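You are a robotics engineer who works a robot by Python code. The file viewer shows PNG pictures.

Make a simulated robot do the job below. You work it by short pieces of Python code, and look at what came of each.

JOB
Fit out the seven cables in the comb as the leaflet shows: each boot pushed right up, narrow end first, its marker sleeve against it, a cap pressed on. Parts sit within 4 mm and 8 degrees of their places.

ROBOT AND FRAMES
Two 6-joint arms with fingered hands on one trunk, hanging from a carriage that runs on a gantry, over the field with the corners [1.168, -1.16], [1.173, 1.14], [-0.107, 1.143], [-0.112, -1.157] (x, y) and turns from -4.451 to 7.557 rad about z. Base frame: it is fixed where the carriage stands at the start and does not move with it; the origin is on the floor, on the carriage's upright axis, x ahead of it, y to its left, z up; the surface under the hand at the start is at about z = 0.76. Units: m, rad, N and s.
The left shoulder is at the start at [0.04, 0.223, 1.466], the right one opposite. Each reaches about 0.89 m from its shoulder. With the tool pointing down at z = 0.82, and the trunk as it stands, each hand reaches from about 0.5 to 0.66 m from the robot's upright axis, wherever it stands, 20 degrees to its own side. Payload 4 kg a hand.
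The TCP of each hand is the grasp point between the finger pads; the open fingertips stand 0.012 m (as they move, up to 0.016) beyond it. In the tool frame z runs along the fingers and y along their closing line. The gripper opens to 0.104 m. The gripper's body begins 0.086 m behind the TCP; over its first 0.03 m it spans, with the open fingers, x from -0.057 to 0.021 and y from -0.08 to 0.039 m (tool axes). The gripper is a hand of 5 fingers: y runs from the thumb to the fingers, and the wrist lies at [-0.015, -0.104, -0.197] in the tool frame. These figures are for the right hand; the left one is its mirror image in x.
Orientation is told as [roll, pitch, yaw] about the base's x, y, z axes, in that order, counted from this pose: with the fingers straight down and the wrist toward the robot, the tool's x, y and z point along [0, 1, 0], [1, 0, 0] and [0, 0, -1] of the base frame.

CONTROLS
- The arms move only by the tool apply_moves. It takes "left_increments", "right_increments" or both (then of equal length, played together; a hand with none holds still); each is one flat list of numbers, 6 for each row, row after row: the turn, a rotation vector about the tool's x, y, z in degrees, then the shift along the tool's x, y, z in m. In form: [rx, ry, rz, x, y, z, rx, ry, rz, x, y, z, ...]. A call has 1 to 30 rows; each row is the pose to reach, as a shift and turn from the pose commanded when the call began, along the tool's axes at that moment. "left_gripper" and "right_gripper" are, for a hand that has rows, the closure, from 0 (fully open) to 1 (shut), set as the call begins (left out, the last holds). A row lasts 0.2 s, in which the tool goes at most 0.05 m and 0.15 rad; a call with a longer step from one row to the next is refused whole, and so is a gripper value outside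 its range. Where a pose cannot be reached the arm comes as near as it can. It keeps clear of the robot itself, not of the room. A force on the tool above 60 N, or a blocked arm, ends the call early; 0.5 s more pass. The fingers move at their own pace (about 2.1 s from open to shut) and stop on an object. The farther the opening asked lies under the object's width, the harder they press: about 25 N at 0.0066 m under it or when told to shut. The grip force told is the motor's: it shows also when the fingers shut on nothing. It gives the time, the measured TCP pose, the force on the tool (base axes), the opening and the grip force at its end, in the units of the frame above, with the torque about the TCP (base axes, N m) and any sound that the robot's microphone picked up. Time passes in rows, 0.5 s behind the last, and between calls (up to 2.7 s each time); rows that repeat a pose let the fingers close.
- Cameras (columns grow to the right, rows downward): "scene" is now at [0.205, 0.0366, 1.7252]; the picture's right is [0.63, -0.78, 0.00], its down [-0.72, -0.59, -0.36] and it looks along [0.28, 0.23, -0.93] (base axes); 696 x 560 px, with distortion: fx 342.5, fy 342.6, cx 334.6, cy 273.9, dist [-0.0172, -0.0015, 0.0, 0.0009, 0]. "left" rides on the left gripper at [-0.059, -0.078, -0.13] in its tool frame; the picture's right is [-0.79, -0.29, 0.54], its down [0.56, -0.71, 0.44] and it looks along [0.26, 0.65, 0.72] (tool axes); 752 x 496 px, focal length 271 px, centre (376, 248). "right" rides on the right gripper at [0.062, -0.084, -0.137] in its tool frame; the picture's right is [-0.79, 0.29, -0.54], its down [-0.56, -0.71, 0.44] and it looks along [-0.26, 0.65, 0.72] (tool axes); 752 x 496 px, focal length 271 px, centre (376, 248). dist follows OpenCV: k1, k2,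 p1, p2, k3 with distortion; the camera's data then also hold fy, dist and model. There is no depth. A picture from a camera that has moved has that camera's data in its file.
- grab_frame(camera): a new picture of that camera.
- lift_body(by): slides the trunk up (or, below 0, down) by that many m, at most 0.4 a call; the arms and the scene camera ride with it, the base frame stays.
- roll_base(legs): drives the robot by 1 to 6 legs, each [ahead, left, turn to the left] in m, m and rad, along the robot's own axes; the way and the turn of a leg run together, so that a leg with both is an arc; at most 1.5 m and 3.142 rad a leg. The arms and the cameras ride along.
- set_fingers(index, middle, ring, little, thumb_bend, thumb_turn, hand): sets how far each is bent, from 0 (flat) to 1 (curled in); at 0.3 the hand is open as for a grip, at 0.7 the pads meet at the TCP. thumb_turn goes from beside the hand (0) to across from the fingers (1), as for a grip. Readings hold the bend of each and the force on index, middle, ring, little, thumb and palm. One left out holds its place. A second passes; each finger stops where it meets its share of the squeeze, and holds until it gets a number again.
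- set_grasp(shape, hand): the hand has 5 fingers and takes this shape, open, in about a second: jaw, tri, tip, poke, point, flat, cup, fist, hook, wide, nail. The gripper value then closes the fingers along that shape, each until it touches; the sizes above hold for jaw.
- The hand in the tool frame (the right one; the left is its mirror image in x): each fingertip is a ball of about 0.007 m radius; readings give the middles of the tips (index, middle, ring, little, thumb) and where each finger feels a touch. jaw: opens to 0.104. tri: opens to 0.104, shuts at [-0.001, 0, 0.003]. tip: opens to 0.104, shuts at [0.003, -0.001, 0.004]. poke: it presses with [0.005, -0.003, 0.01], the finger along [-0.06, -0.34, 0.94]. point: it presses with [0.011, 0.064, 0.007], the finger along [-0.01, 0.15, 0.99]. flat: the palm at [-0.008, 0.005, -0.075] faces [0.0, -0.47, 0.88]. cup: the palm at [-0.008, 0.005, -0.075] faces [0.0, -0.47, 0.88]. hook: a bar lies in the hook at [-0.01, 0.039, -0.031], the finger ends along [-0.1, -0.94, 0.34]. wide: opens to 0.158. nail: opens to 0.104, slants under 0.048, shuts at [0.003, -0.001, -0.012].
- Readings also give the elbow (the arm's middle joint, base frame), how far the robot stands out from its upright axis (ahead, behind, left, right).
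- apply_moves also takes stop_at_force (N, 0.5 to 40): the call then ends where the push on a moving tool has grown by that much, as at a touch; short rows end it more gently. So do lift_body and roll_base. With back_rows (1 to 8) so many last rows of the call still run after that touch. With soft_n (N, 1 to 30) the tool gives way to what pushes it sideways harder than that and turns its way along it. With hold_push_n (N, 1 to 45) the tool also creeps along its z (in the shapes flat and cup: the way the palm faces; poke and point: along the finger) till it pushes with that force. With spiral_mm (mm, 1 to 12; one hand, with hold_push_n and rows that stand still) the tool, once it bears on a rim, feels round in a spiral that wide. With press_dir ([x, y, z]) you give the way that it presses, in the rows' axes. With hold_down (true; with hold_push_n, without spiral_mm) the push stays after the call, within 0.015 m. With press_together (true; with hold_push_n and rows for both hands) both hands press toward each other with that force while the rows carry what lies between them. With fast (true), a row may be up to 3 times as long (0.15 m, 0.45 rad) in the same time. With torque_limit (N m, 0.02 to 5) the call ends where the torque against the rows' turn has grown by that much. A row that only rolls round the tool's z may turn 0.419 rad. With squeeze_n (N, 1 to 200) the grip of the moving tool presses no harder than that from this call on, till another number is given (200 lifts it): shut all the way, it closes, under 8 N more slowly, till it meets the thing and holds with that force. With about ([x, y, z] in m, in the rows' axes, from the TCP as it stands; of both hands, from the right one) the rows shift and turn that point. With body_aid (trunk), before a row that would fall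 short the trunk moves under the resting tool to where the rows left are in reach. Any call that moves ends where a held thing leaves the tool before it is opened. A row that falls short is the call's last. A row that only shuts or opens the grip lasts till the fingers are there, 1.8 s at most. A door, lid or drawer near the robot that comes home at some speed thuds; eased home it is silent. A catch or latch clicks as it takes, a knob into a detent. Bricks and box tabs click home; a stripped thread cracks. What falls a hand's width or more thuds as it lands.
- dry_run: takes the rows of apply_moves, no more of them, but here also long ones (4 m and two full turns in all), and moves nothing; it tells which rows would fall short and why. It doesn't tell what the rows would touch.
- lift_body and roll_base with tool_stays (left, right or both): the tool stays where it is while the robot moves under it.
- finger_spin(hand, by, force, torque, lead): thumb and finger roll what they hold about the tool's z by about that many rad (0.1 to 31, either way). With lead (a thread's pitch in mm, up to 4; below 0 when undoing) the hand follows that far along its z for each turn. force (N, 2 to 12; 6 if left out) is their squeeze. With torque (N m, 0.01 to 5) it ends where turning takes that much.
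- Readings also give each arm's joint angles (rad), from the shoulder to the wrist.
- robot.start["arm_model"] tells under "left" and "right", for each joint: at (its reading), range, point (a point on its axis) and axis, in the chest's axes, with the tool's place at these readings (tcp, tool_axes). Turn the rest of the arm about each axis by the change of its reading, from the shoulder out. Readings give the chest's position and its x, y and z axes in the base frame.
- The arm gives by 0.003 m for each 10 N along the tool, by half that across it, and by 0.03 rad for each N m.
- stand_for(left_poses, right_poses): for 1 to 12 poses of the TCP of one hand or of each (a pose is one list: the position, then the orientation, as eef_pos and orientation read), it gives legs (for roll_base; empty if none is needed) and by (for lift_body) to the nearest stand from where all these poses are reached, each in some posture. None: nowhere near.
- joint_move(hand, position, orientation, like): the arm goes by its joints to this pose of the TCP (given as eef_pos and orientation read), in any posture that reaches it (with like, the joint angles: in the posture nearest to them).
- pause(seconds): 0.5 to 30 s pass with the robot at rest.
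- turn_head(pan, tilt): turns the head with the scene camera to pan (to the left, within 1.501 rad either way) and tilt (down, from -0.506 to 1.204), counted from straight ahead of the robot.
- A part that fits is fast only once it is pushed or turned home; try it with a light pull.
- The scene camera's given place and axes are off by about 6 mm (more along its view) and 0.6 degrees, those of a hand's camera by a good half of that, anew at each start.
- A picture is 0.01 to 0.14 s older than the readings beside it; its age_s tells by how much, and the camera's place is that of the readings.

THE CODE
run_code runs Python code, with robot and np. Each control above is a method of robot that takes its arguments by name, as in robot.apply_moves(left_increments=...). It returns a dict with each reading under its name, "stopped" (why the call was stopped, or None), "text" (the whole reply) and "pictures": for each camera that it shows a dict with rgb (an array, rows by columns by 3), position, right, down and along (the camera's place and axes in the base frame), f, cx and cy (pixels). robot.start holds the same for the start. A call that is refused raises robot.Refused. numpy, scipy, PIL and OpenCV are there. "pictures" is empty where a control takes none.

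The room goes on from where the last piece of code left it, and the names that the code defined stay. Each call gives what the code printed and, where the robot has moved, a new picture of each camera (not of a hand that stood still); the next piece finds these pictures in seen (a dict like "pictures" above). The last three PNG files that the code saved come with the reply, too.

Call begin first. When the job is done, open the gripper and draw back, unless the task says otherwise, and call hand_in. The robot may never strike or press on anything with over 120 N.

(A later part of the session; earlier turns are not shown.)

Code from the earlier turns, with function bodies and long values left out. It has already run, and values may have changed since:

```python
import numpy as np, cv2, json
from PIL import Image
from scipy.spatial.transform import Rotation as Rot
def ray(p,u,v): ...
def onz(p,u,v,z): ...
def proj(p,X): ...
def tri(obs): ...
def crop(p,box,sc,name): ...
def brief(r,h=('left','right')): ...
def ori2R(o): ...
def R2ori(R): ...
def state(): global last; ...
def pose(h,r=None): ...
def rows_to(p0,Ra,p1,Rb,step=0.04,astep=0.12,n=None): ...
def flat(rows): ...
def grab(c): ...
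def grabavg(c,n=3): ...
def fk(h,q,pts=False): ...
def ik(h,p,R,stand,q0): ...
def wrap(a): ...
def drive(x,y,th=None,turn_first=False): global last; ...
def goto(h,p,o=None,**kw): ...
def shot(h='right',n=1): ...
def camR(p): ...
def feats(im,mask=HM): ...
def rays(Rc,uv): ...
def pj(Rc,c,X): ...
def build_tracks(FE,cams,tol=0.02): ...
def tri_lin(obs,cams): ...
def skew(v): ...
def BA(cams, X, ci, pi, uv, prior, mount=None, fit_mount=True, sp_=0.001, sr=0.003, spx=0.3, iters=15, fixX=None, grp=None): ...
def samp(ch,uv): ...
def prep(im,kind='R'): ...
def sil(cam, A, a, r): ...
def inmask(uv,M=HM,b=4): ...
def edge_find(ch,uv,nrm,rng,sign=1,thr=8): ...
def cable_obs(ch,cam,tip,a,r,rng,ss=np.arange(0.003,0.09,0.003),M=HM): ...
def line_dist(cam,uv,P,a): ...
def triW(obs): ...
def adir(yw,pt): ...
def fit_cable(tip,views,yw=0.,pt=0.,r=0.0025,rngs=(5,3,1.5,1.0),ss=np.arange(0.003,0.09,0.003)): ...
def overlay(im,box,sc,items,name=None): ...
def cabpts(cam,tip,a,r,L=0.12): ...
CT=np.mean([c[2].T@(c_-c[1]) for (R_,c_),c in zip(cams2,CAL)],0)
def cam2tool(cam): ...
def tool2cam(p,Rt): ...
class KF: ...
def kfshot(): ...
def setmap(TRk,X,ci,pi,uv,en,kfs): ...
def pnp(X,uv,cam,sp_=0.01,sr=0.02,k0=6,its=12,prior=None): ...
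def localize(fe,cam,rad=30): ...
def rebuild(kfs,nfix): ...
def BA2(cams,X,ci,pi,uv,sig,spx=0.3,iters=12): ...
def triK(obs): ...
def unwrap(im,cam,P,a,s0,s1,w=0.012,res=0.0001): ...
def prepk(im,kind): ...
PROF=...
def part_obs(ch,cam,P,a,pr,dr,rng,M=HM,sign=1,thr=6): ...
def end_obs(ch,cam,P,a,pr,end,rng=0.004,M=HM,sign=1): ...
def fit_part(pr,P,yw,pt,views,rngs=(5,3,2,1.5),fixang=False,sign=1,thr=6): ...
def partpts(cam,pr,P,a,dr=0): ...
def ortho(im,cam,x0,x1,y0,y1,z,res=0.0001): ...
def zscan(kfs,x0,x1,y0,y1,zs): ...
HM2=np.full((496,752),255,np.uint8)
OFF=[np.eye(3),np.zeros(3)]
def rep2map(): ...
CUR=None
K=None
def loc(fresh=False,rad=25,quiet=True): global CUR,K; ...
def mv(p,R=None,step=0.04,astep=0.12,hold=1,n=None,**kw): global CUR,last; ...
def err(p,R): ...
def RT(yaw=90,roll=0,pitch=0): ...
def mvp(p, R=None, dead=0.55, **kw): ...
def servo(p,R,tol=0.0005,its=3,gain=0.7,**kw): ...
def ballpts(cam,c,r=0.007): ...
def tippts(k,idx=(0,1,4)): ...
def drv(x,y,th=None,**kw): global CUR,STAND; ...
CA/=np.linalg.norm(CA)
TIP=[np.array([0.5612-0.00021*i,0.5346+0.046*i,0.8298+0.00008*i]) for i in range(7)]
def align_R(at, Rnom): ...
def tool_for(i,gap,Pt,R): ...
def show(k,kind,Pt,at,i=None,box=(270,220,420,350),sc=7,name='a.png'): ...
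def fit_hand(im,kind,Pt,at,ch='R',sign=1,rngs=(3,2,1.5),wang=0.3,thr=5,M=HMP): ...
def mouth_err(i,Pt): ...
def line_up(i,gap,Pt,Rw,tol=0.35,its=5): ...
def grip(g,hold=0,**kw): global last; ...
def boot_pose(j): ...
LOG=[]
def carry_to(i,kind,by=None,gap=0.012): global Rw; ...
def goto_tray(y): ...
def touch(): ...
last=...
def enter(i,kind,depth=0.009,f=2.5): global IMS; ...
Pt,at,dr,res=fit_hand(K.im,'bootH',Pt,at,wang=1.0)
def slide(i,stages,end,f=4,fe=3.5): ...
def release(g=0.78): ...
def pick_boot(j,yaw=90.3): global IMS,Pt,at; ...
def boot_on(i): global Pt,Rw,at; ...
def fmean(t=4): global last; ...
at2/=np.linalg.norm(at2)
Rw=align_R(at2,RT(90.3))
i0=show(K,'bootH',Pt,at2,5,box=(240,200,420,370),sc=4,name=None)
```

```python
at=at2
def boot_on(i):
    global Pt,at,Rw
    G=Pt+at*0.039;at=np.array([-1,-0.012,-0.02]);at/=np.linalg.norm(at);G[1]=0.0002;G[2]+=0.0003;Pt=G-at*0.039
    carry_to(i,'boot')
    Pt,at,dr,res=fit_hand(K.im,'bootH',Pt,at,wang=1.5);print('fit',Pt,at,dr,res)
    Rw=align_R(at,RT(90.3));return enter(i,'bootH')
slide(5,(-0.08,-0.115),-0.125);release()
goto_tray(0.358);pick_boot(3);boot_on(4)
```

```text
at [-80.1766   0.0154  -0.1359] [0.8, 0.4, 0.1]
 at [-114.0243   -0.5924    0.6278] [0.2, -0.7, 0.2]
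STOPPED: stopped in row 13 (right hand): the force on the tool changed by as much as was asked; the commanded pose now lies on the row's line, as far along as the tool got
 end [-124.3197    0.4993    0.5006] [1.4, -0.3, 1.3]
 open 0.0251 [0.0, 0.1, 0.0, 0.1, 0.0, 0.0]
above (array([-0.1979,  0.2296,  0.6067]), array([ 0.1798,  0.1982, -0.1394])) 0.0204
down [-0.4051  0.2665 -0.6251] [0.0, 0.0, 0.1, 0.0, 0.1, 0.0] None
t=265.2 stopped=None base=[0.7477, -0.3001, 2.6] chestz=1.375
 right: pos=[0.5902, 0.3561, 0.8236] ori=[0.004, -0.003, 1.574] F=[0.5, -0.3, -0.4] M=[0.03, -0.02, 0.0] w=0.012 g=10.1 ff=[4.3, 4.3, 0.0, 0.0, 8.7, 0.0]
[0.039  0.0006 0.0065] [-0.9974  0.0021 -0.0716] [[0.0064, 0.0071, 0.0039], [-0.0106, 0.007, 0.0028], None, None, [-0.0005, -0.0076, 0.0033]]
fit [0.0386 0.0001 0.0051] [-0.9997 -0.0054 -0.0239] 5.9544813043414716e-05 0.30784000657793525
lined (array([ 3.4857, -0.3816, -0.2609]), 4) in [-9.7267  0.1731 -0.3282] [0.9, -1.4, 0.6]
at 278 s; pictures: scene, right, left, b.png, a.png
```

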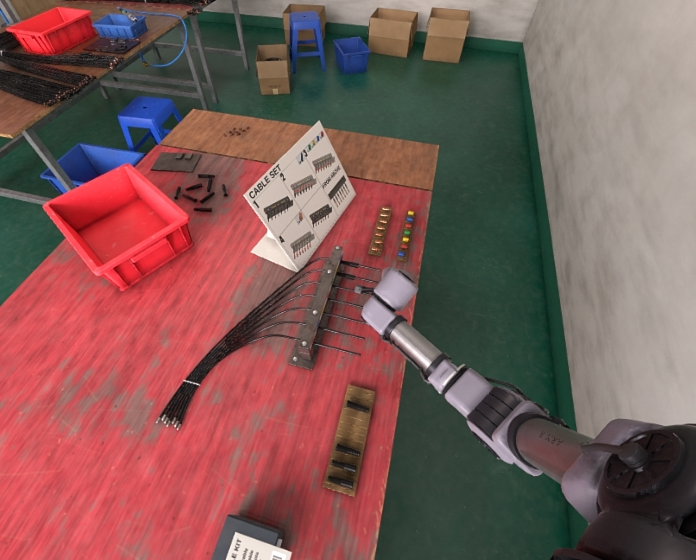

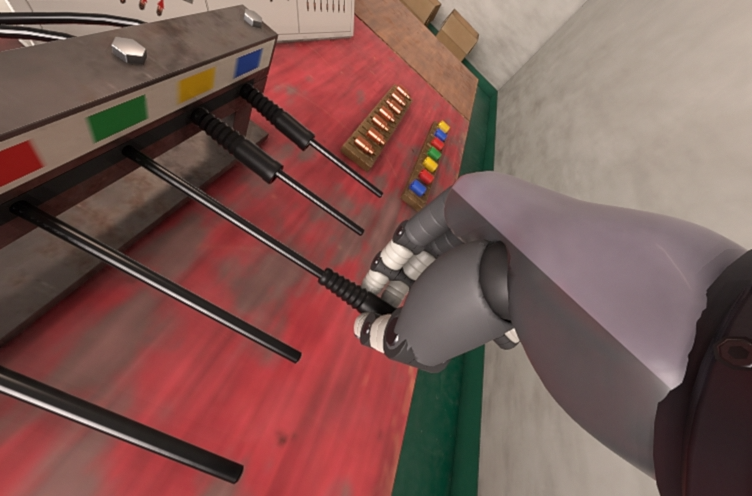

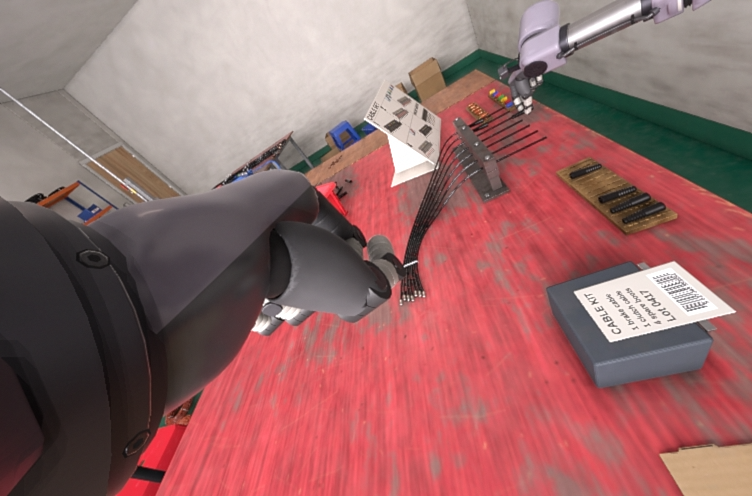

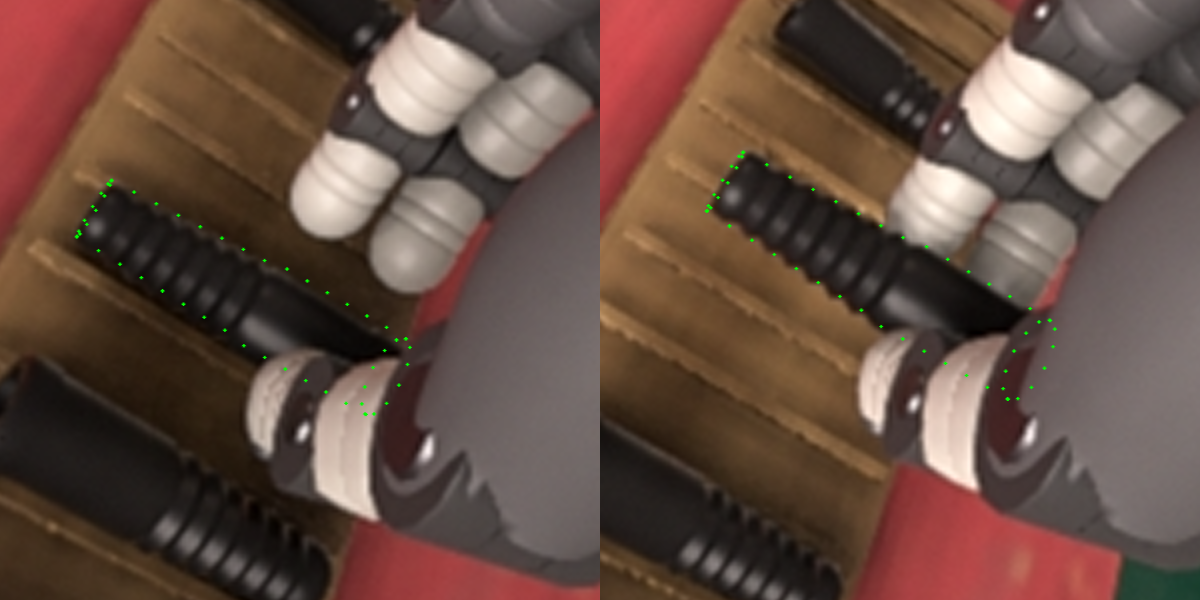

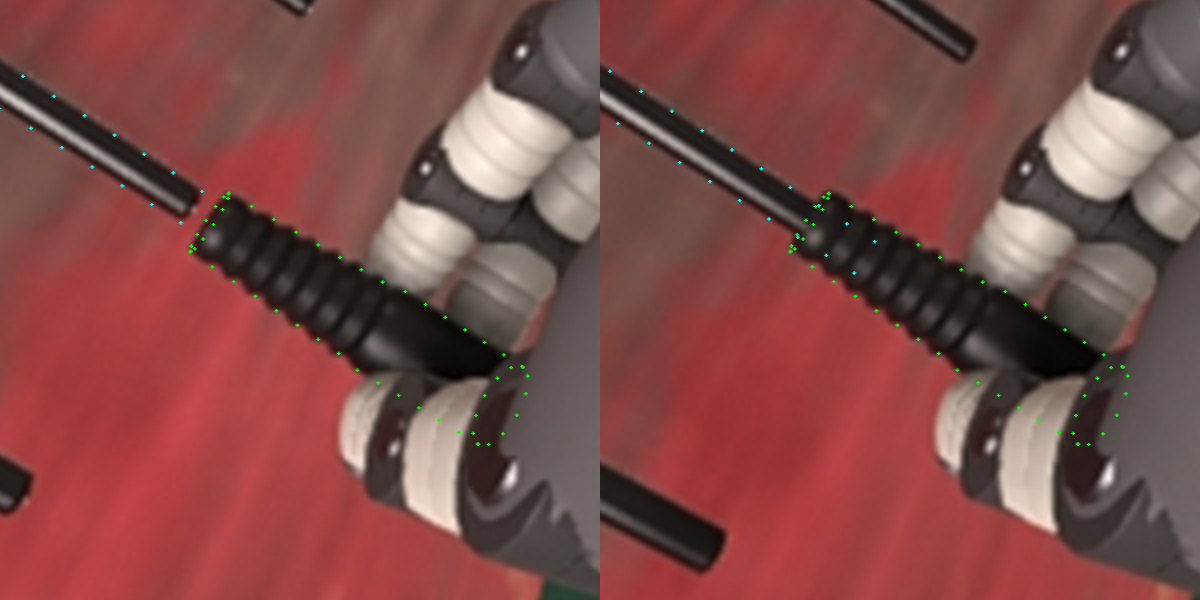

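```python
slide(4,(-0.04,-0.08,-0.115),-0.125);release()
print(last['right_joint angles'],last['robot x, y, heading'])
def ikpath(h,poses,stand,q):
    out=[]
    for p,R in poses:
        q,e,mg=ik(h,p,R,stand,q);out.append((q,e,mg))
        if e>3e-3: break
    return out
q0=last['right_joint angles']
for th in (180,200,220):
  for dx,dy in ((0.45,-0.45),(0.5,-0.3),(0.5,-0.15),(0.5,0),(0.4,0),(0.5,0.15),(0.4,0.2),(0.3,0.3)):
    poses=[([0,0,0.88],RT(y)) for y in range(th-40,271,10)]+[([0,0,0.782],RT(270))]
    o=ikpath('right',poses,[dx,dy,np.radians(th),1.375],q0)
    print(th,dx,dy,len(o),len(poses),'ok' if o[-1][1]<3e-3 else 'no',round(min(x[2] for x in o),2),np.round(o[-1][0],2))
```

```text
at [-39.1461  -0.4842   0.1443] [1.0, -0.1, 0.6]
 at [-80.3054  -0.7515   0.1484] [0.3, 0.0, -0.3]
 at [-115.9965    0.1603    0.2809] [0.5, -0.1, -0.2]
STOPPED: stopped in row 14 (right hand): the force on the tool changed by as much as was asked; the commanded pose now lies on the row's line, as far along as the tool got
 end [-124.3842    0.1231   -0.9262] [1.8, 0.2, -0.2]
 open 0.0245 [0.1, 0.0, 0.1, 0.0, 0.0, 0.0]
[0.421, 0.188, 0.0, 1.145, -0.361, -1.192, 1.042] [0.7437, 0.0323, 2.592]
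180 0.45 -0.45 15 15 ok 0.26 [ 0.72  0.47  0.    0.35  0.94 -1.49 -2.19]
180 0.5 -0.3 15 15 ok 0.25 [ 0.53  0.23  0.    0.83  0.84 -1.52 -1.81]
180 0.5 -0.15 1 15 no 0.0 [ 0.13 -0.4   0.    1.47 -0.8  -1.16  0.81]
180 0.5 0 1 15 no 0.0 [ 0.36 -0.4   0.    1.15 -0.51 -1.23  0.84]
180 0.4 0 1 15 no 0.0 [ 0.01 -0.4   0.    1.65 -0.29 -1.3   0.58]
180 0.5 0.15 1 15 no 0.0 [ 0.98 -0.4   0.    0.03 -0.1  -0.87  0.99]
180 0.4 0.2 1 15 no 0.0 [ 0.91 -0.4   0.    0.03  0.23 -0.93  0.76]
180 0.3 0.3 1 15 no 0.0 [ 0.25 -0.4   0.    0.03  2.86 -0.78 -2.46]
200 0.45 -0.45 1 13 no 0.01 [-1.14  1.37  0.    1.79 -0.28 -0.63  2.24]
200 0.5 -0.3 13 13 ok 0.55 [ 0.02  0.67  0.    1.28  1.35 -1.3  -1.57]
200 0.5 -0.15 13 13 ok 0.32 [ 0.07  0.35  0.    1.46  0.98 -1.36 -1.34]
200 0.5 0 1 13 no 0.0 [ 0.03 -0.4   0.    1.6  -0.79 -1.15  0.75]
200 0.4 0 1 13 no 0.0 [-0.19 -0.4   0.    1.88 -0.55 -1.18  0.57]
200 0.5 0.15 1 13 no 0.0 [ 0.38 -0.4   0.    1.12 -0.62 -1.2   0.89]
200 0.4 0.2 1 13 no 0.0 [ 0.25 -0.4   0.    1.32 -0.28 -1.31  0.71]
200 0.3 0.3 1 13 no 0.0 [ 0.25 -0.4   0.    1.19  0.13 -1.26  0.59]
220 0.45 -0.45 1 11 no 0.0 [-1.15  1.    0.    1.29 -1.35 -0.4   3.  ]
220 0.5 -0.3 1 11 no 0.0 [-1.15  1.1   0.    1.89 -0.42 -0.76  2.08]
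220 0.5 -0.15 10 11 no 0.0 [-1.15  1.67  0.    1.99  1.19  0.08 -0.31]
220 0.5 0 11 11 ok 0.34 [-0.16  0.4   0.    1.67  0.92 -1.1  -0.98]
220 0.4 0 11 11 ok 0.02 [-0.39  0.26  0.    1.92  0.74 -1.08 -0.93]
220 0.5 0.15 11 11 ok 0.04 [ 0.13  0.05  0.    1.45  0.57 -1.18 -0.98]
220 0.4 0.2 1 11 no 0.0 [ 0.01 -0.4   0.    1.65 -0.59 -1.21  0.66]
220 0.3 0.3 1 11 no 0.0 [ 0.14 -0.4   0.    1.48 -0.26 -1.31  0.64]
at 295 s; pictures: scene, right
```

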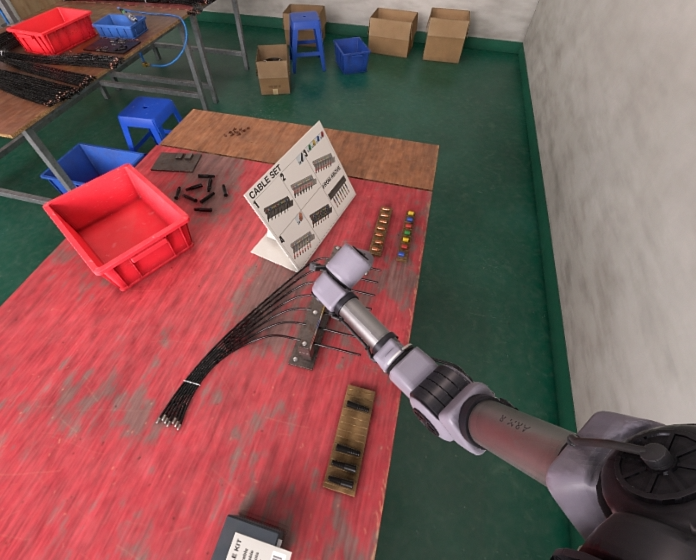

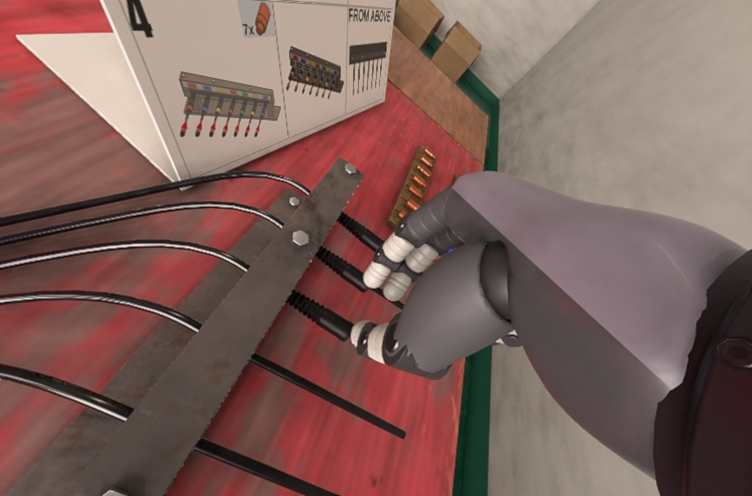

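```python
def turn_to(p,yaw0,yaw1):
    n=int(np.ceil(abs(yaw1-yaw0)/90))
    for y in np.linspace(yaw0,yaw1,n+1)[1:]:
        mv(p,RT(y),step=0.03,astep=0.11)
        if last['stopped'] or np.linalg.norm(CUR[0]-p)>0.006: raise Exception('turn failed')
def rel_stand(x,y,th):
    # move the base while the hand is high; the hand rides along
    drv(x,y,np.radians(th))
mv([0.58,0.68,0.92],RT(90.3),step=0.03)
# hand pose relative to the base as wanted at the new stand: (-0.44,+0.42) at heading 180 -> at heading 150:
bx,by,bt=last['robot x, y, heading']
rel=Rot.from_euler('z',bt-np.pi).as_matrix()@np.array([-0.43,0.42,0])
mv([bx+rel[0],by+rel[1],0.95],RT(130+np.degrees(bt)-180),step=0.03);brief(last,'right')
drv(1.02,0.0,np.pi);brief(last)
mv([0.61,0.42,0.88],RT(110),step=0.03);loc();print(K.n,CUR[0],OFF)
```

```text
t=297.9 stopped=None base=[0.7437, 0.0323, 2.592] chestz=1.3746
 right: pos=[0.5984, 0.615, 0.949] ori=[0.005, -0.005, 1.721] F=[0.8, -0.4, 0.2] M=[0.0, -0.01, 0.02] w=0.0245 g=0.0 ff=[0.1, 0.1, 0.0, 0.0, 0.0, 0.0]
t=301.6 stopped=None base=[1.0152, 0.0062, 3.141] chestz=1.3742
 left: pos=[0.6144, -0.2926, 1.103] ori=[-0.116, -0.246, 2.307] F=[0.4, -0.2, 0.2] M=[0.02, -0.04, 0.0] w=0.0 g=0.1 ff=[0.0, 0.0, 0.0, 0.0, 0.0, 0.0]
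 right: pos=[0.5867, 0.4234, 0.9486] ori=[0.006, -0.005, 2.265] F=[0.1, 0.3, -0.2] M=[-0.02, -0.01, 0.02] w=0.0245 g=0.0 ff=[0.0, 0.0, 0.1, 0.1, 0.0, 0.1]
208 [0.6129 0.4211 0.8816] [array([[ 1.    ,  0.0006,  0.0007],
       [-0.0006,  1.    ,  0.0014],
       [-0.0007, -0.0014,  1.    ]]), array([ 0.0014, -0.001 ,  0.0015])]
at 303 s; pictures: scene, right, left
```

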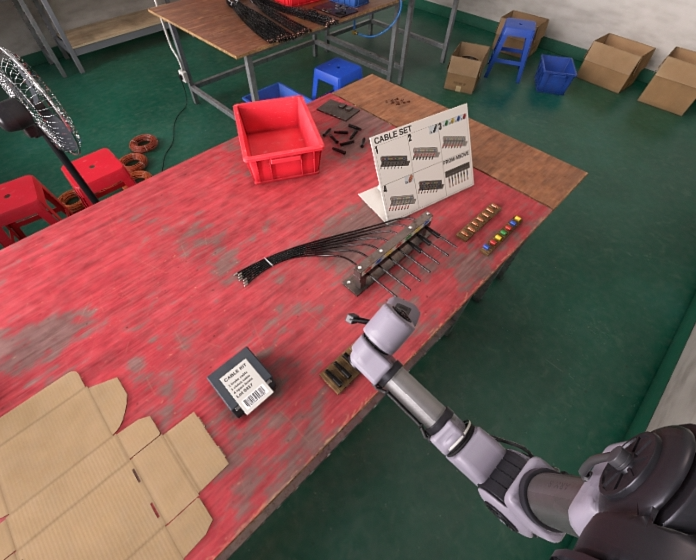

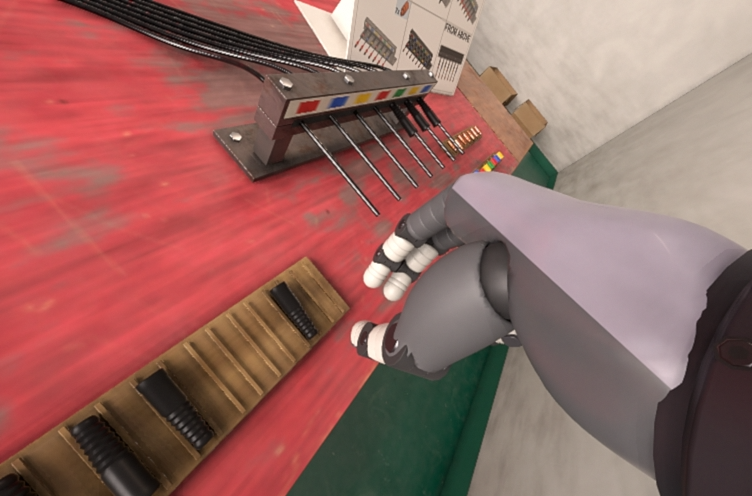

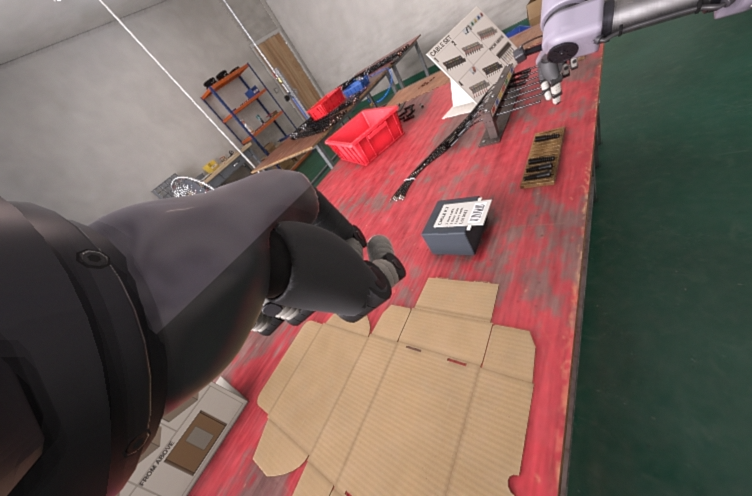

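```python
def loc_rep():
    # pose from the readings only, with a picture
    global CUR,K
    k=KF();k.im=shot()['rgb'];k.rep=pose('right');k.tool=rep2map();k.cam=tool2cam(*k.tool);K=k;return k.tool
OFF[0]=np.eye(3);OFF[1]=np.array([0.0015,0.0,0.0003])
print(rep2map()[0],CUR[0])
P,a=boot_pose(5);R=RT(270.3);G=P+a*0.0395;T=G-R@np.array([0,0.001,0]);T[2]=0.7823
turn_to(np.array([T[0],T[1],0.90]),110,270.3)
mv([T[0],T[1],0.815],R,step=0.015,right_gripper=0.81,stop_at_force=5);brief(last,'right');print(last['right_elbow'],last['right_joint angles'])
loc_rep();print(K.tool[0]-T)
overlay(K.im,(240,200,440,380),5,[(partpts(K.cam,PROF['boot'],P,a),(0,255,0))],'a.png')
k=KF();k.fe=feats(K.im,HM2);cam,n,sd=localize(k.fe,K.cam,12);print(n,sd,cam2tool(cam)[0]-T)
```

```text
[0.6122 0.4212 0.8814] [0.6129 0.4211 0.8816]
t=313.1 stopped=None base=[1.0152, 0.0062, 3.141] chestz=1.3742
 right: pos=[0.5709, 0.4252, 0.814] ori=[0.004, -0.004, -1.568] F=[1.3, 0.2, 0.3] M=[0.0, 0.01, 0.0] w=0.0199 g=0.0 ff=[0.1, 0.0, 0.0, 0.0, 0.0, 0.1]
[0.8242, 0.3887, 1.1137] [0.421, 0.49, 0.0, 0.972, 1.068, -1.642, -1.859]
[ 0.0015 -0.0001  0.032 ]
16 [0.0024 0.0022 0.0011 0.0004 0.0006 0.0003] [-0.0005  0.0016  0.0316]
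at 313 s; pictures: scene, right, a.png
```

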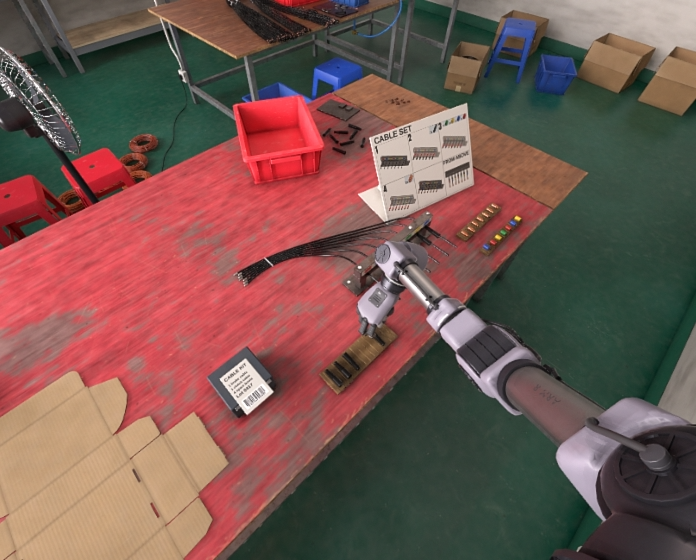

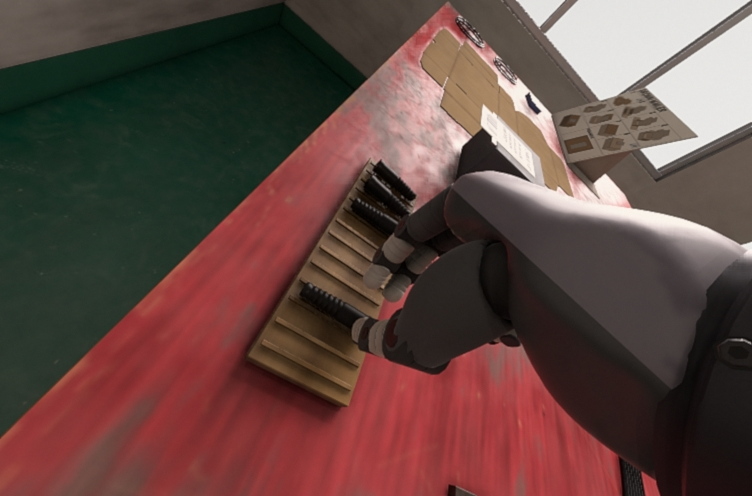

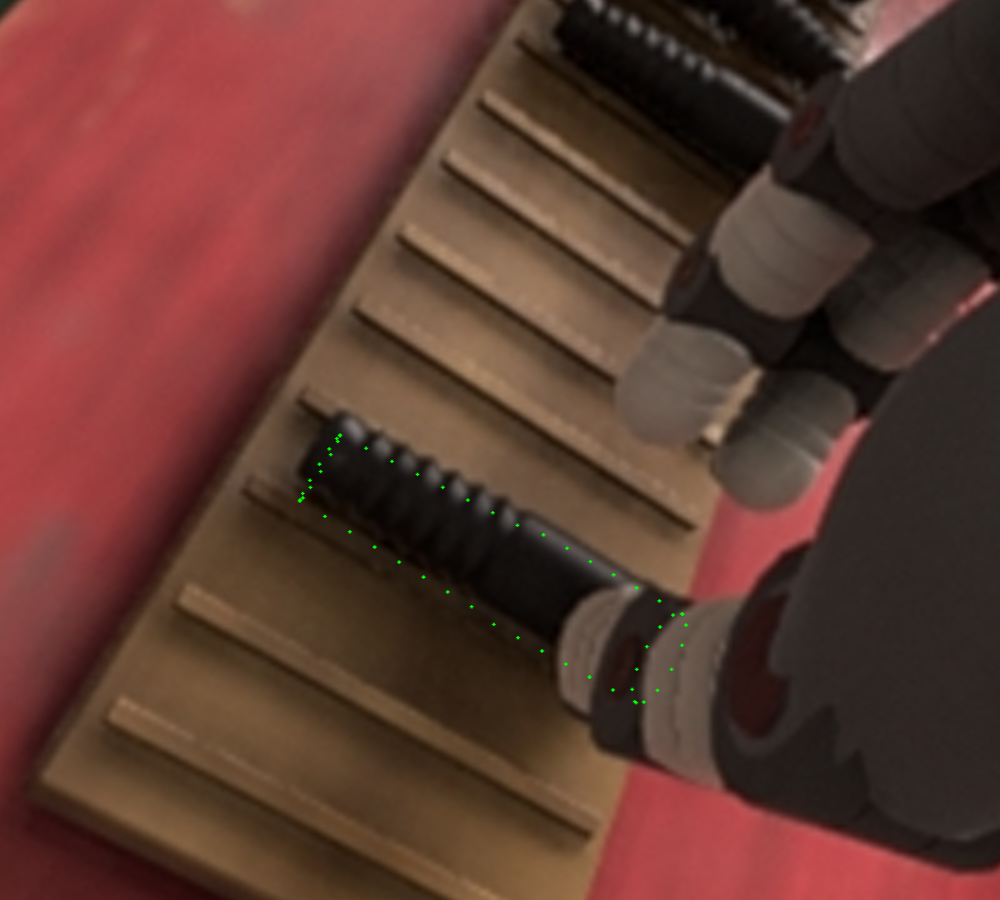

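```python
def fix_by_part(kind,P,a,ch,sign=1,rngs=(4,3,2)):
    # shift OFF in x,y so that the part (known in the map) matches the picture
    p,R=K.tool;Pt0=R.T@(P-p);at0=R.T@a
    Pt1,at1,dr,res=fit_hand(K.im,kind,Pt0,at0,ch=ch,sign=sign,rngs=rngs,wang=5)
    m0=Pt0+at0*0.012;m1=Pt1+at1*0.012;v=m1-CT;m1=CT+v*(m0[2]-CT[2])/v[2]
    d=R@(m0-m1);d[2]=0;OFF[1]=OFF[1]+d
    K.tool=rep2map();K.cam=tool2cam(*K.tool);print(' fix',d*1e3,round(dr*1e3,2),round(res,2));return K.tool
OFF[1]=OFF[1]+[-0.0015,0.0018,0]
loc_rep();CUR=fix_by_part('bootH',P,a,'R');print(err(T,R))
mvp([T[0],T[1],0.793],R,step=0.01);loc_rep();CUR=fix_by_part('bootH',P,a,'R');print(err(T,R))
overlay(K.im,(270,220,440,380),5,[(partpts(K.cam,PROF['boot'],P,a),(0,255,0))],'a.png');
```

```text
fix [-0.9134 -0.0942  0.    ] 0.99 0.13
(array([-0.9023,  1.5871, 32.    ]), array([-0.2283, -0.2301, -0.1393]))
 fix [0.708  0.8169 0.    ] 1.02 0.19
(array([-0.1942,  0.504 , 11.3   ]), array([-0.1137, -0.2296, -0.1396]))
at 314 s; pictures: scene, right, a.png
```

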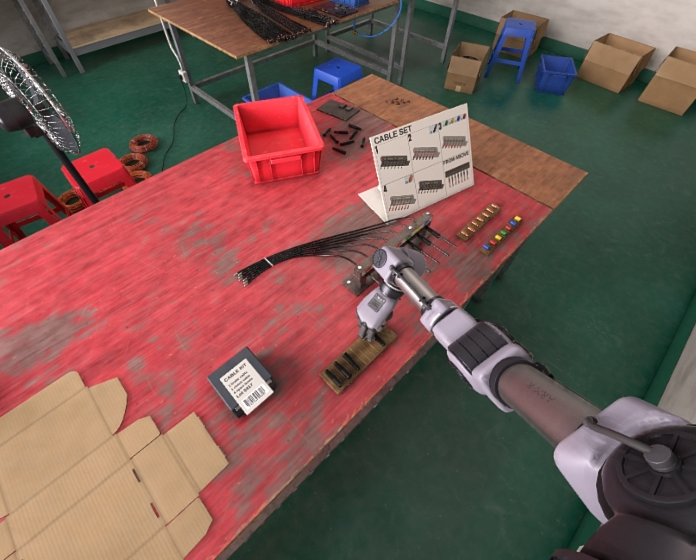

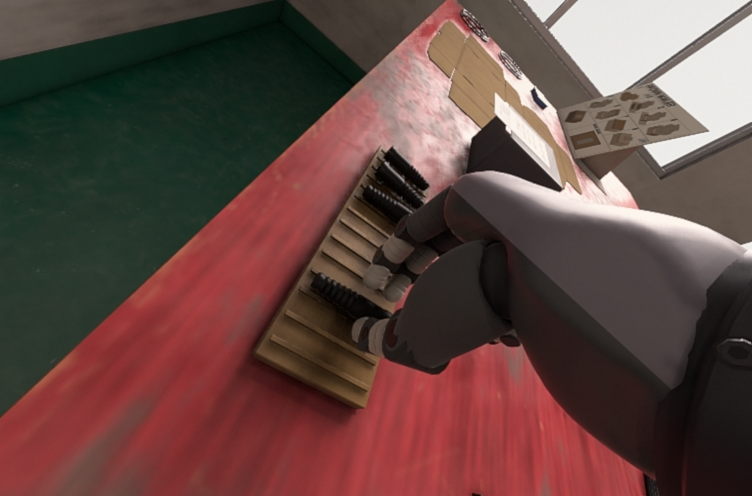

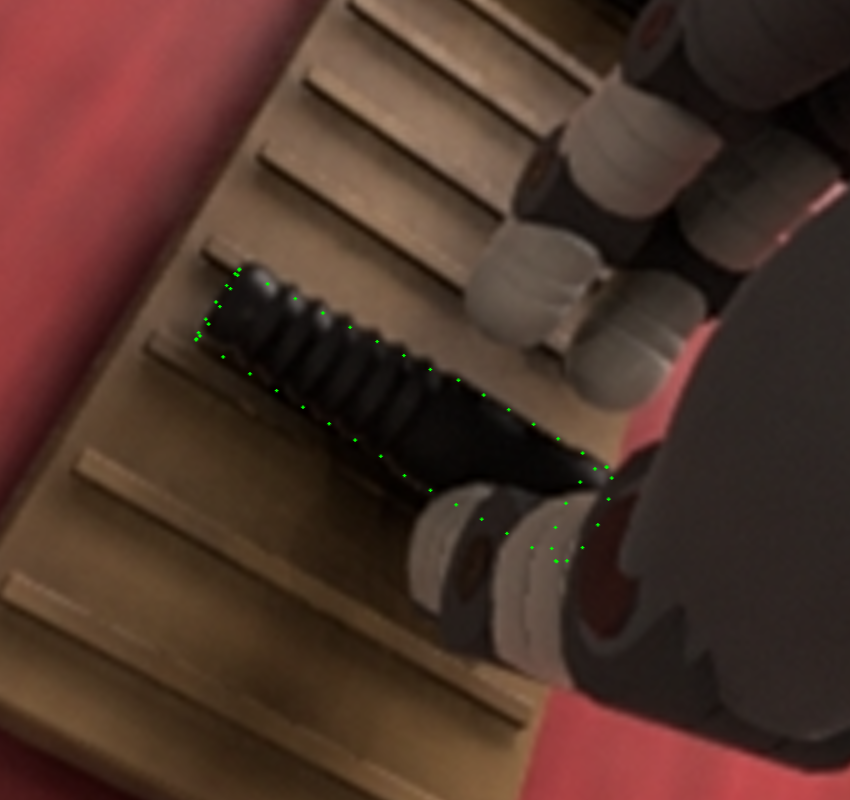

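```python
def finish_rev_boot(P,a,T,R):
    global Pt,at,CUR
    mvp(T+[0,-0.0007,-0.0015],R,step=0.0012,stop_at_force=2.2);loc_rep();CUR=K.tool;print('down',err(T,R)[0],last['right_finger forces'],touch())
    if CUR[0][2]>T[2]+0.0018:
        grip(0.85,hold=2);mvp(T+[0,-0.0007,-0.001],R,step=0.001,stop_at_force=2.2);loc_rep();CUR=K.tool;print('down',err(T,R)[0],last['right_finger forces'],touch())
    assert CUR[0][2]<T[2]+0.003
    if CUR[0][2]<T[2]: mv(CUR[0]+[0,0,0.0004],hold=0)
    Pt=CUR[1].T@(P-CUR[0]);at=CUR[1].T@a
    grip(1.0,hold=3,squeeze_n=10)
    mv(CUR[0]+[0,0,0.012],step=0.004,hold=0);mv(CUR[0]+[0,0,0.03],step=0.015);brief(last,'right');loc_rep();print(Pt,at,touch())
    show(K,'boot',Pt,at,box=(290,230,440,380),sc=4,name='b.png')
    assert last['right_gripper_width']>0.007
finish_rev_boot(P,a,T,R)
mv([CUR[0][0],CUR[0][1],0.90],step=0.03)
turn_to(np.array([0.60,0.43,0.90]),270.3,100)
OFF[1]=np.array([0.0015,0.0,0.0003]);CUR=rep2map()
mv([0.63,0.45,0.88],RT(90.3));loc();print(K.n,last['right_joint angles'],touch(),last['right_gripper_width'])
```

```text
STOPPED: stopped in row 12 (right hand): the force on the tool changed by as much as was asked; the commanded pose now lies on the row's line, as far along as the tool got
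down [-0.3942 -0.696   0.1   ] [0.1, 0.1, 0.0, 0.1, 0.5, 0.0] [None, None, None, None, [0.0045, -0.022, 0.0127]]
t=321.7 stopped=None base=[1.0152, 0.0062, 3.141] chestz=1.3742
 right: pos=[0.5724, 0.4214, 0.8247] ori=[0.002, -0.002, -1.568] F=[0.1, 0.1, 0.1] M=[0.0, -0.02, -0.01] w=0.0097 g=10.3 ff=[4.4, 4.6, 0.1, 0.0, 9.0, 0.1]
[0.0398 0.0002 0.0073] [-0.9973  0.0019 -0.0728] [[0.0073, 0.008, 0.0043], [-0.0101, 0.0082, 0.0045], None, None, [0.0004, -0.0069, 0.0047]]
207 [-0.012, 0.211, 0.0, 1.684, -0.433, -1.665, 1.527] [[0.0066, 0.0082, 0.0043], [-0.0104, 0.0074, 0.0042], None, None, [-0.0012, -0.0082, 0.0037]] 0.0111
at 331 s; pictures: scene, right, b.png
```

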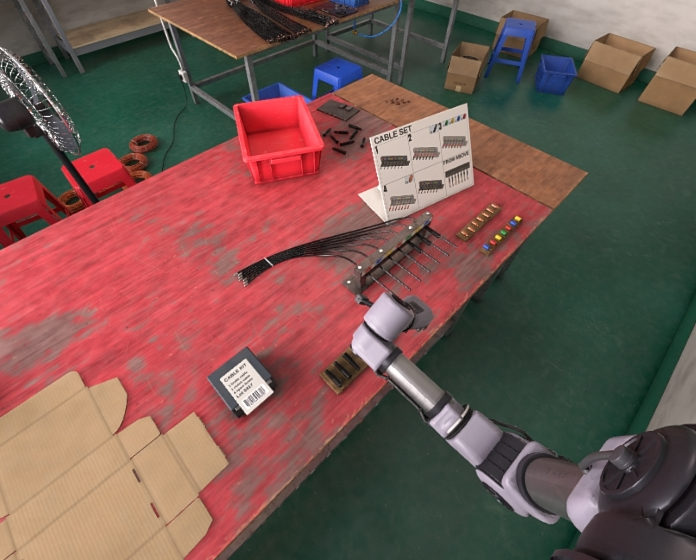

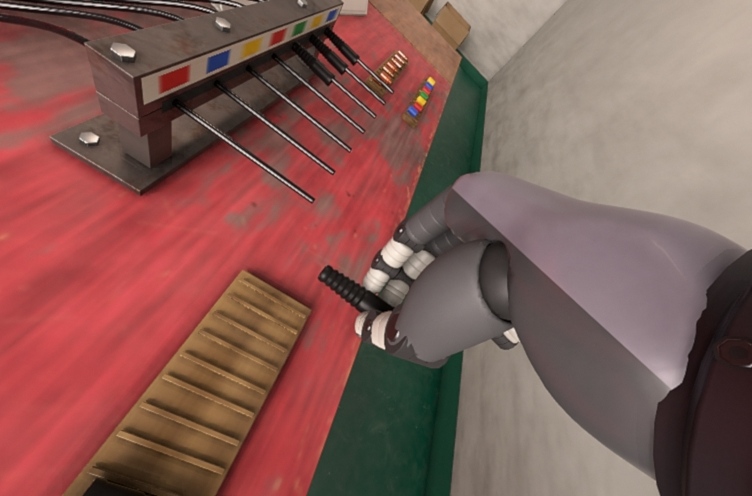

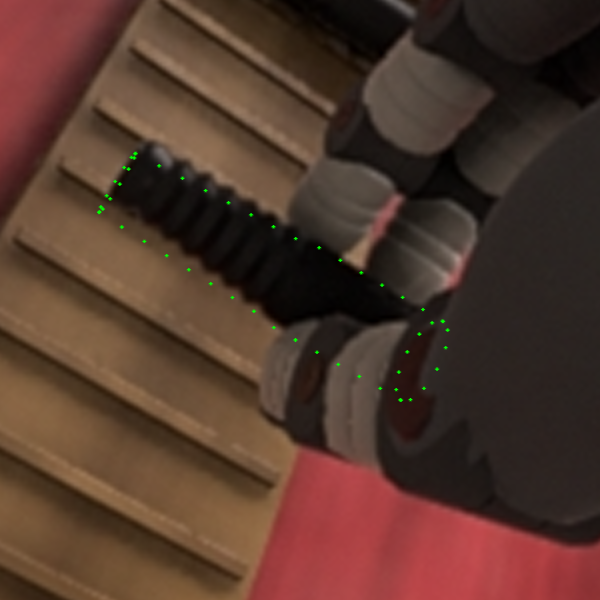

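```python
BX=1.0
def carry_to(i,kind,gap=0.012):
    global Rw
    mv([0.63,CUR[0][1],0.885],step=0.03)
    by=TIP[i][1]-0.48
    if abs(by-last['robot x, y, heading'][1])>0.03: drv(BX,by);loc()
    Rw=align_R(at,RT(90.3));T=tool_for(i,gap,Pt,Rw)
    mv([0.63,T[1],0.86],Rw,step=0.03);mv(T,Rw,step=0.015);loc()
def goto_tray(y):
    bx,by,_=last['robot x, y, heading']
    mv([0.60,by+0.46,0.90],RT(90.3),step=0.03)
    drv(BX,y-0.45);loc()
def boot_on(i):
    global Pt,at,Rw
    G=Pt+at*0.039;at=np.array([-1,-0.012,-0.02]);at/=np.linalg.norm(at);G[1]=0.0002;G[2]+=0.0003;Pt=G-at*0.039
    carry_to(i,'boot')
    Pt,at,dr,res=fit_hand(K.im,'bootH',Pt,at,wang=1.0,rngs=(4,3,2,1.5));print('fit',Pt,at,dr,res)
    Rw=align_R(at,RT(90.3));return enter(i,'bootH')
boot_on(3);print(last['right_joint angles'],last['right_elbow'])
```

```text
fit [0.0397 0.0022 0.0046] [-0.9989 -0.0466  0.0005] 3.5558487808312e-05 0.38473417265459114
STOPPED: stopped in row 6 (right hand): the force on the tool changed by as much as was asked; the commanded pose now lies on the row's line, as far along as the tool got
lined (array([ 2.545 ,  0.0079, -0.6646]), 4) in [ 0.3487 -0.3517 -1.2184] [2.5, 0.1, -0.1]
[0.01, 0.272, 0.0, 1.485, -0.379, -1.471, 1.552] [0.9295, 0.5025, 1.0449]
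at 340 s; pictures: scene, right, left, a.png
```

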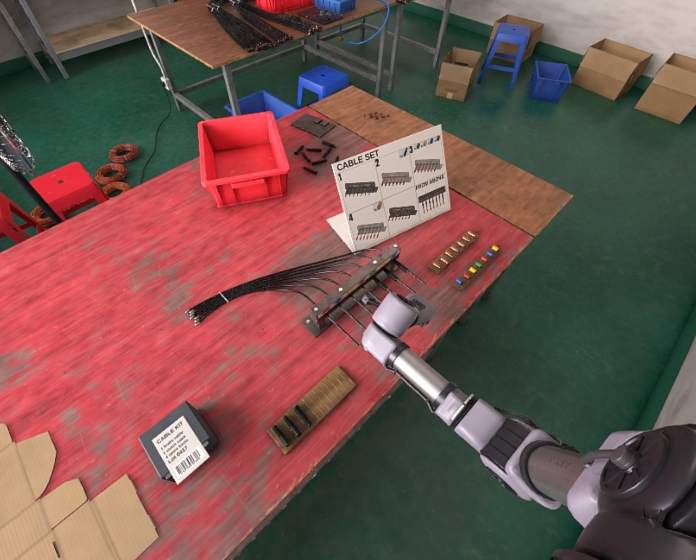

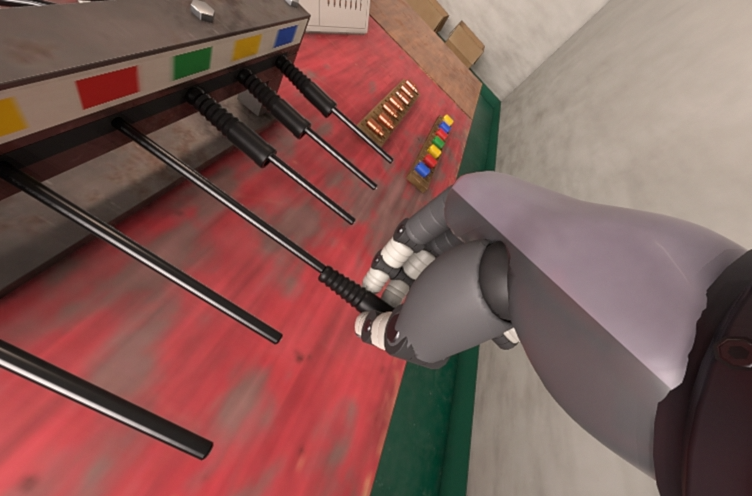

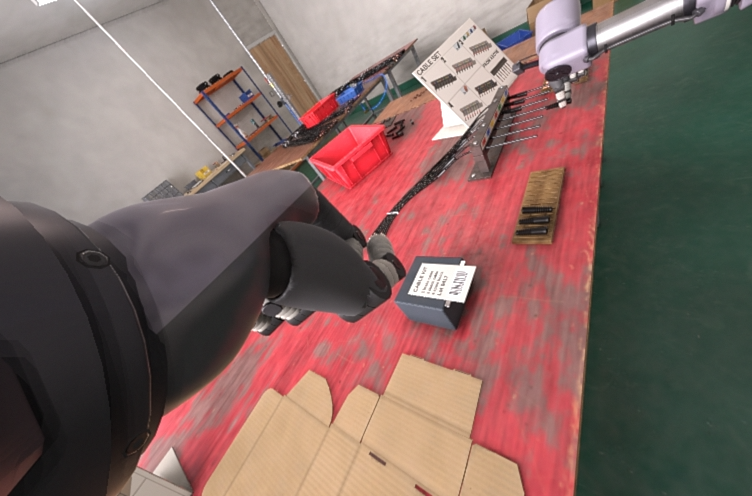

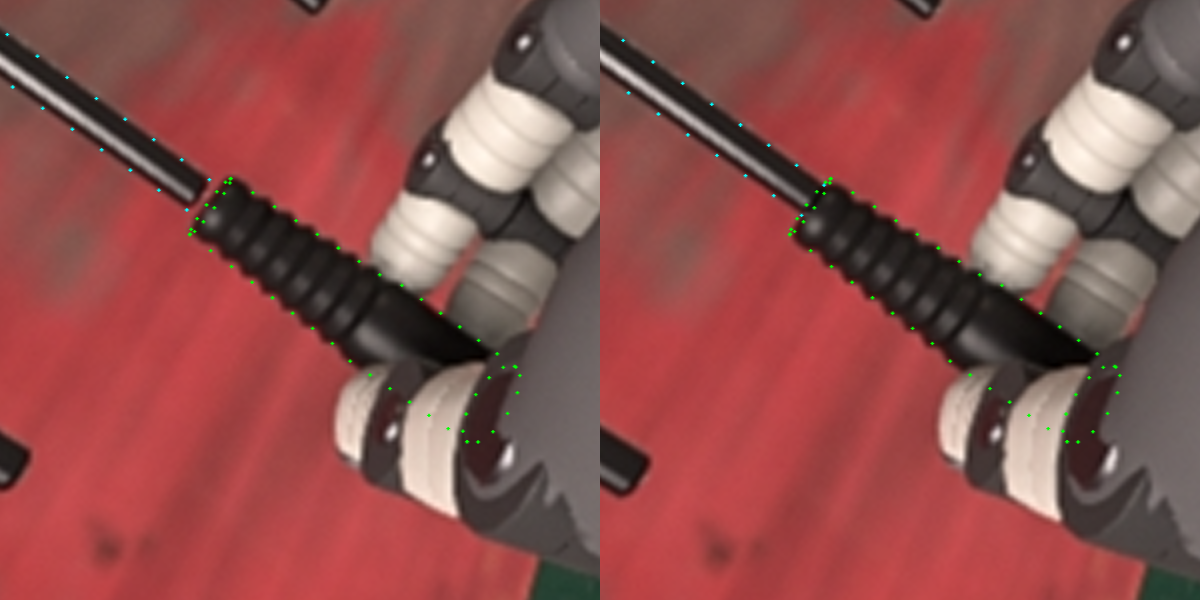

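```python
E1=np.cross([0,0,1.],CA);E1/=np.linalg.norm(E1);E2=np.cross(CA,E1)
def approach(i,off=(0,0),g0=0.010,tol=0.45):
    off=np.array(off,float)
    for rep in range(3):
        e=mouth_err(i,Pt)
        ea=np.degrees(np.linalg.norm(Rot.from_matrix(CUR[1]@Rw.T).as_rotvec()))
        if e[0]<g0*1e3-1 or ea>0.8:
            R=CUR[1] if ea<0.8 else Rw
            if e[0]<0.5: mv(CUR[0]+CA*(0.002-e[0]/1e3),step=0.002,hold=0)
            mv(tool_for(i,g0+0.001,Pt,R)+(E1*off[0]+E2*off[1])/1e3,R,step=0.005);loc()
        for g in (0.0075,0.005,0.003,0.0015):
            e=mouth_err(i,Pt);d=off-e[1:]
            mv(CUR[0]+CA*(g-e[0]/1e3)+(E1*d[0]+E2*d[1])*(0.8 if g>0.006 else 0.6)/1e3,n=2,hold=0,stop_at_force=3);loc()
            e=mouth_err(i,Pt)
            if g<=0.003 and np.linalg.norm(e[1:]-off)<tol: return e
        if np.linalg.norm(e[1:]-off)<tol*1.4: return e
    return e
def enter(i,kind,depth=0.009,f=2.5,offs=((0,0),)):
    global IMS
    for off in offs:
        e=approach(i,off);IMS=[show(K,kind,Pt,at,i,box=(270,220,420,370),sc=4,name=None)]
        r=mv(CUR[0]-CA*(depth+e[0]/1e3),step=0.001,stop_at_force=f);loc();e2=mouth_err(i,Pt)
        print('off',off,'lined',e,'in',e2,last['right_ft_force']);LOG.append((kind,i,Pt.copy(),at.copy(),e,e2))
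        IMS.append(show(K,kind,Pt,at,i,box=(270,220,420,370),sc=4,name=None));Image.fromarray(np.hstack(IMS)).save('a.png')
        if e2[0]<-3: return True
    return False
ok=enter(3,'bootH',offs=((0,0),(-0.5,0.85),(0.5,-0.85)));print(ok)
```

```text
STOPPED: stopped in row 5 (right hand): the force on the tool changed by as much as was asked; the commanded pose now lies on the row's line, as far along as the tool got
off (0, 0) lined [ 1.9942  0.0471 -0.1747] in [ 0.1378  0.1271 -0.841 ] [2.2, -0.2, -0.8]
off (-0.5, 0.85) lined [ 2.1499 -0.6618  1.1933] in [-8.602  -1.3052  0.8731] [0.1, -0.1, 0.4]
True
at 357 s; pictures: scene, right, a.png
```

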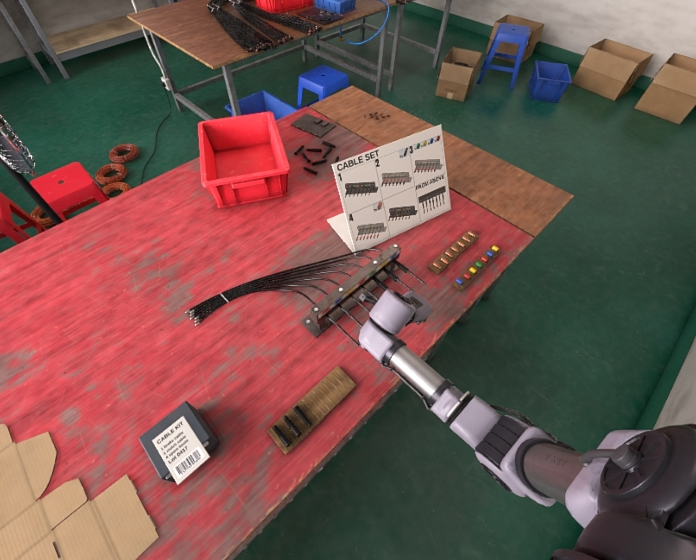

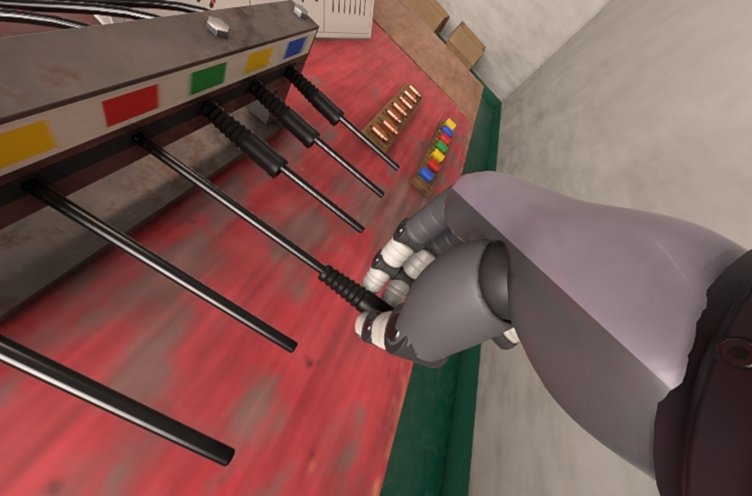

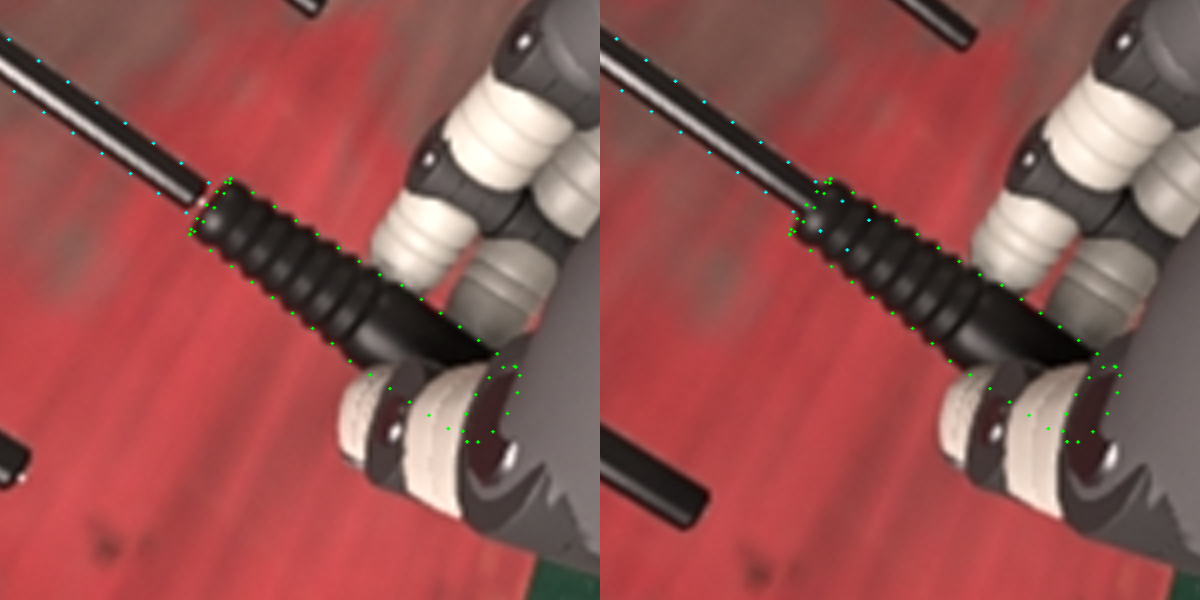

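```python
def adopt(i,e,frac=0.7,lever=0.039):
    # the part went on with model error e (mm): move the model's mouth, keep the pinch point mostly
    global Pt,at,Rw
    d=-(E1*e[0]+E2*e[1])/1e3;dt=CUR[1].T@d
    Pt=Pt+dt;at=at-dt*frac/lever;at/=np.linalg.norm(at);Rw=align_R(at,CUR[1])
    mv(tool_for(i,mouth_err(i,Pt)[0]/1e3,Pt,Rw),Rw,n=3);loc();print(Pt,at,mouth_err(i,Pt),last['right_ft_force'])
adopt(3,(-0.8,0.9))
slide(3,(-0.04,-0.08,-0.115),-0.125);release()
```

```text
[0.0397 0.003  0.0055] [-0.998  -0.0608 -0.0157] [-8.1047  0.3436 -0.5055] [0.5, -0.3, -0.7]
 at [-40.4654   0.2612  -0.0884] [0.8, -0.2, 0.0]
 at [-79.9988  -0.4702   1.4997] [-0.3, -0.1, 0.8]
 at [-115.5669   -0.0997   -0.1518] [0.6, 0.0, 0.4]
STOPPED: stopped in row 13 (right hand): the force on the tool changed by as much as was asked; the commanded pose now lies on the row's line, as far along as the tool got
 end [-124.2006    0.2888    0.3855] [1.8, 0.0, 0.4]
 open 0.022 [0.0, 0.0, 0.0, 0.0, 0.0, 0.0]
at 373 s; pictures: scene, right
```

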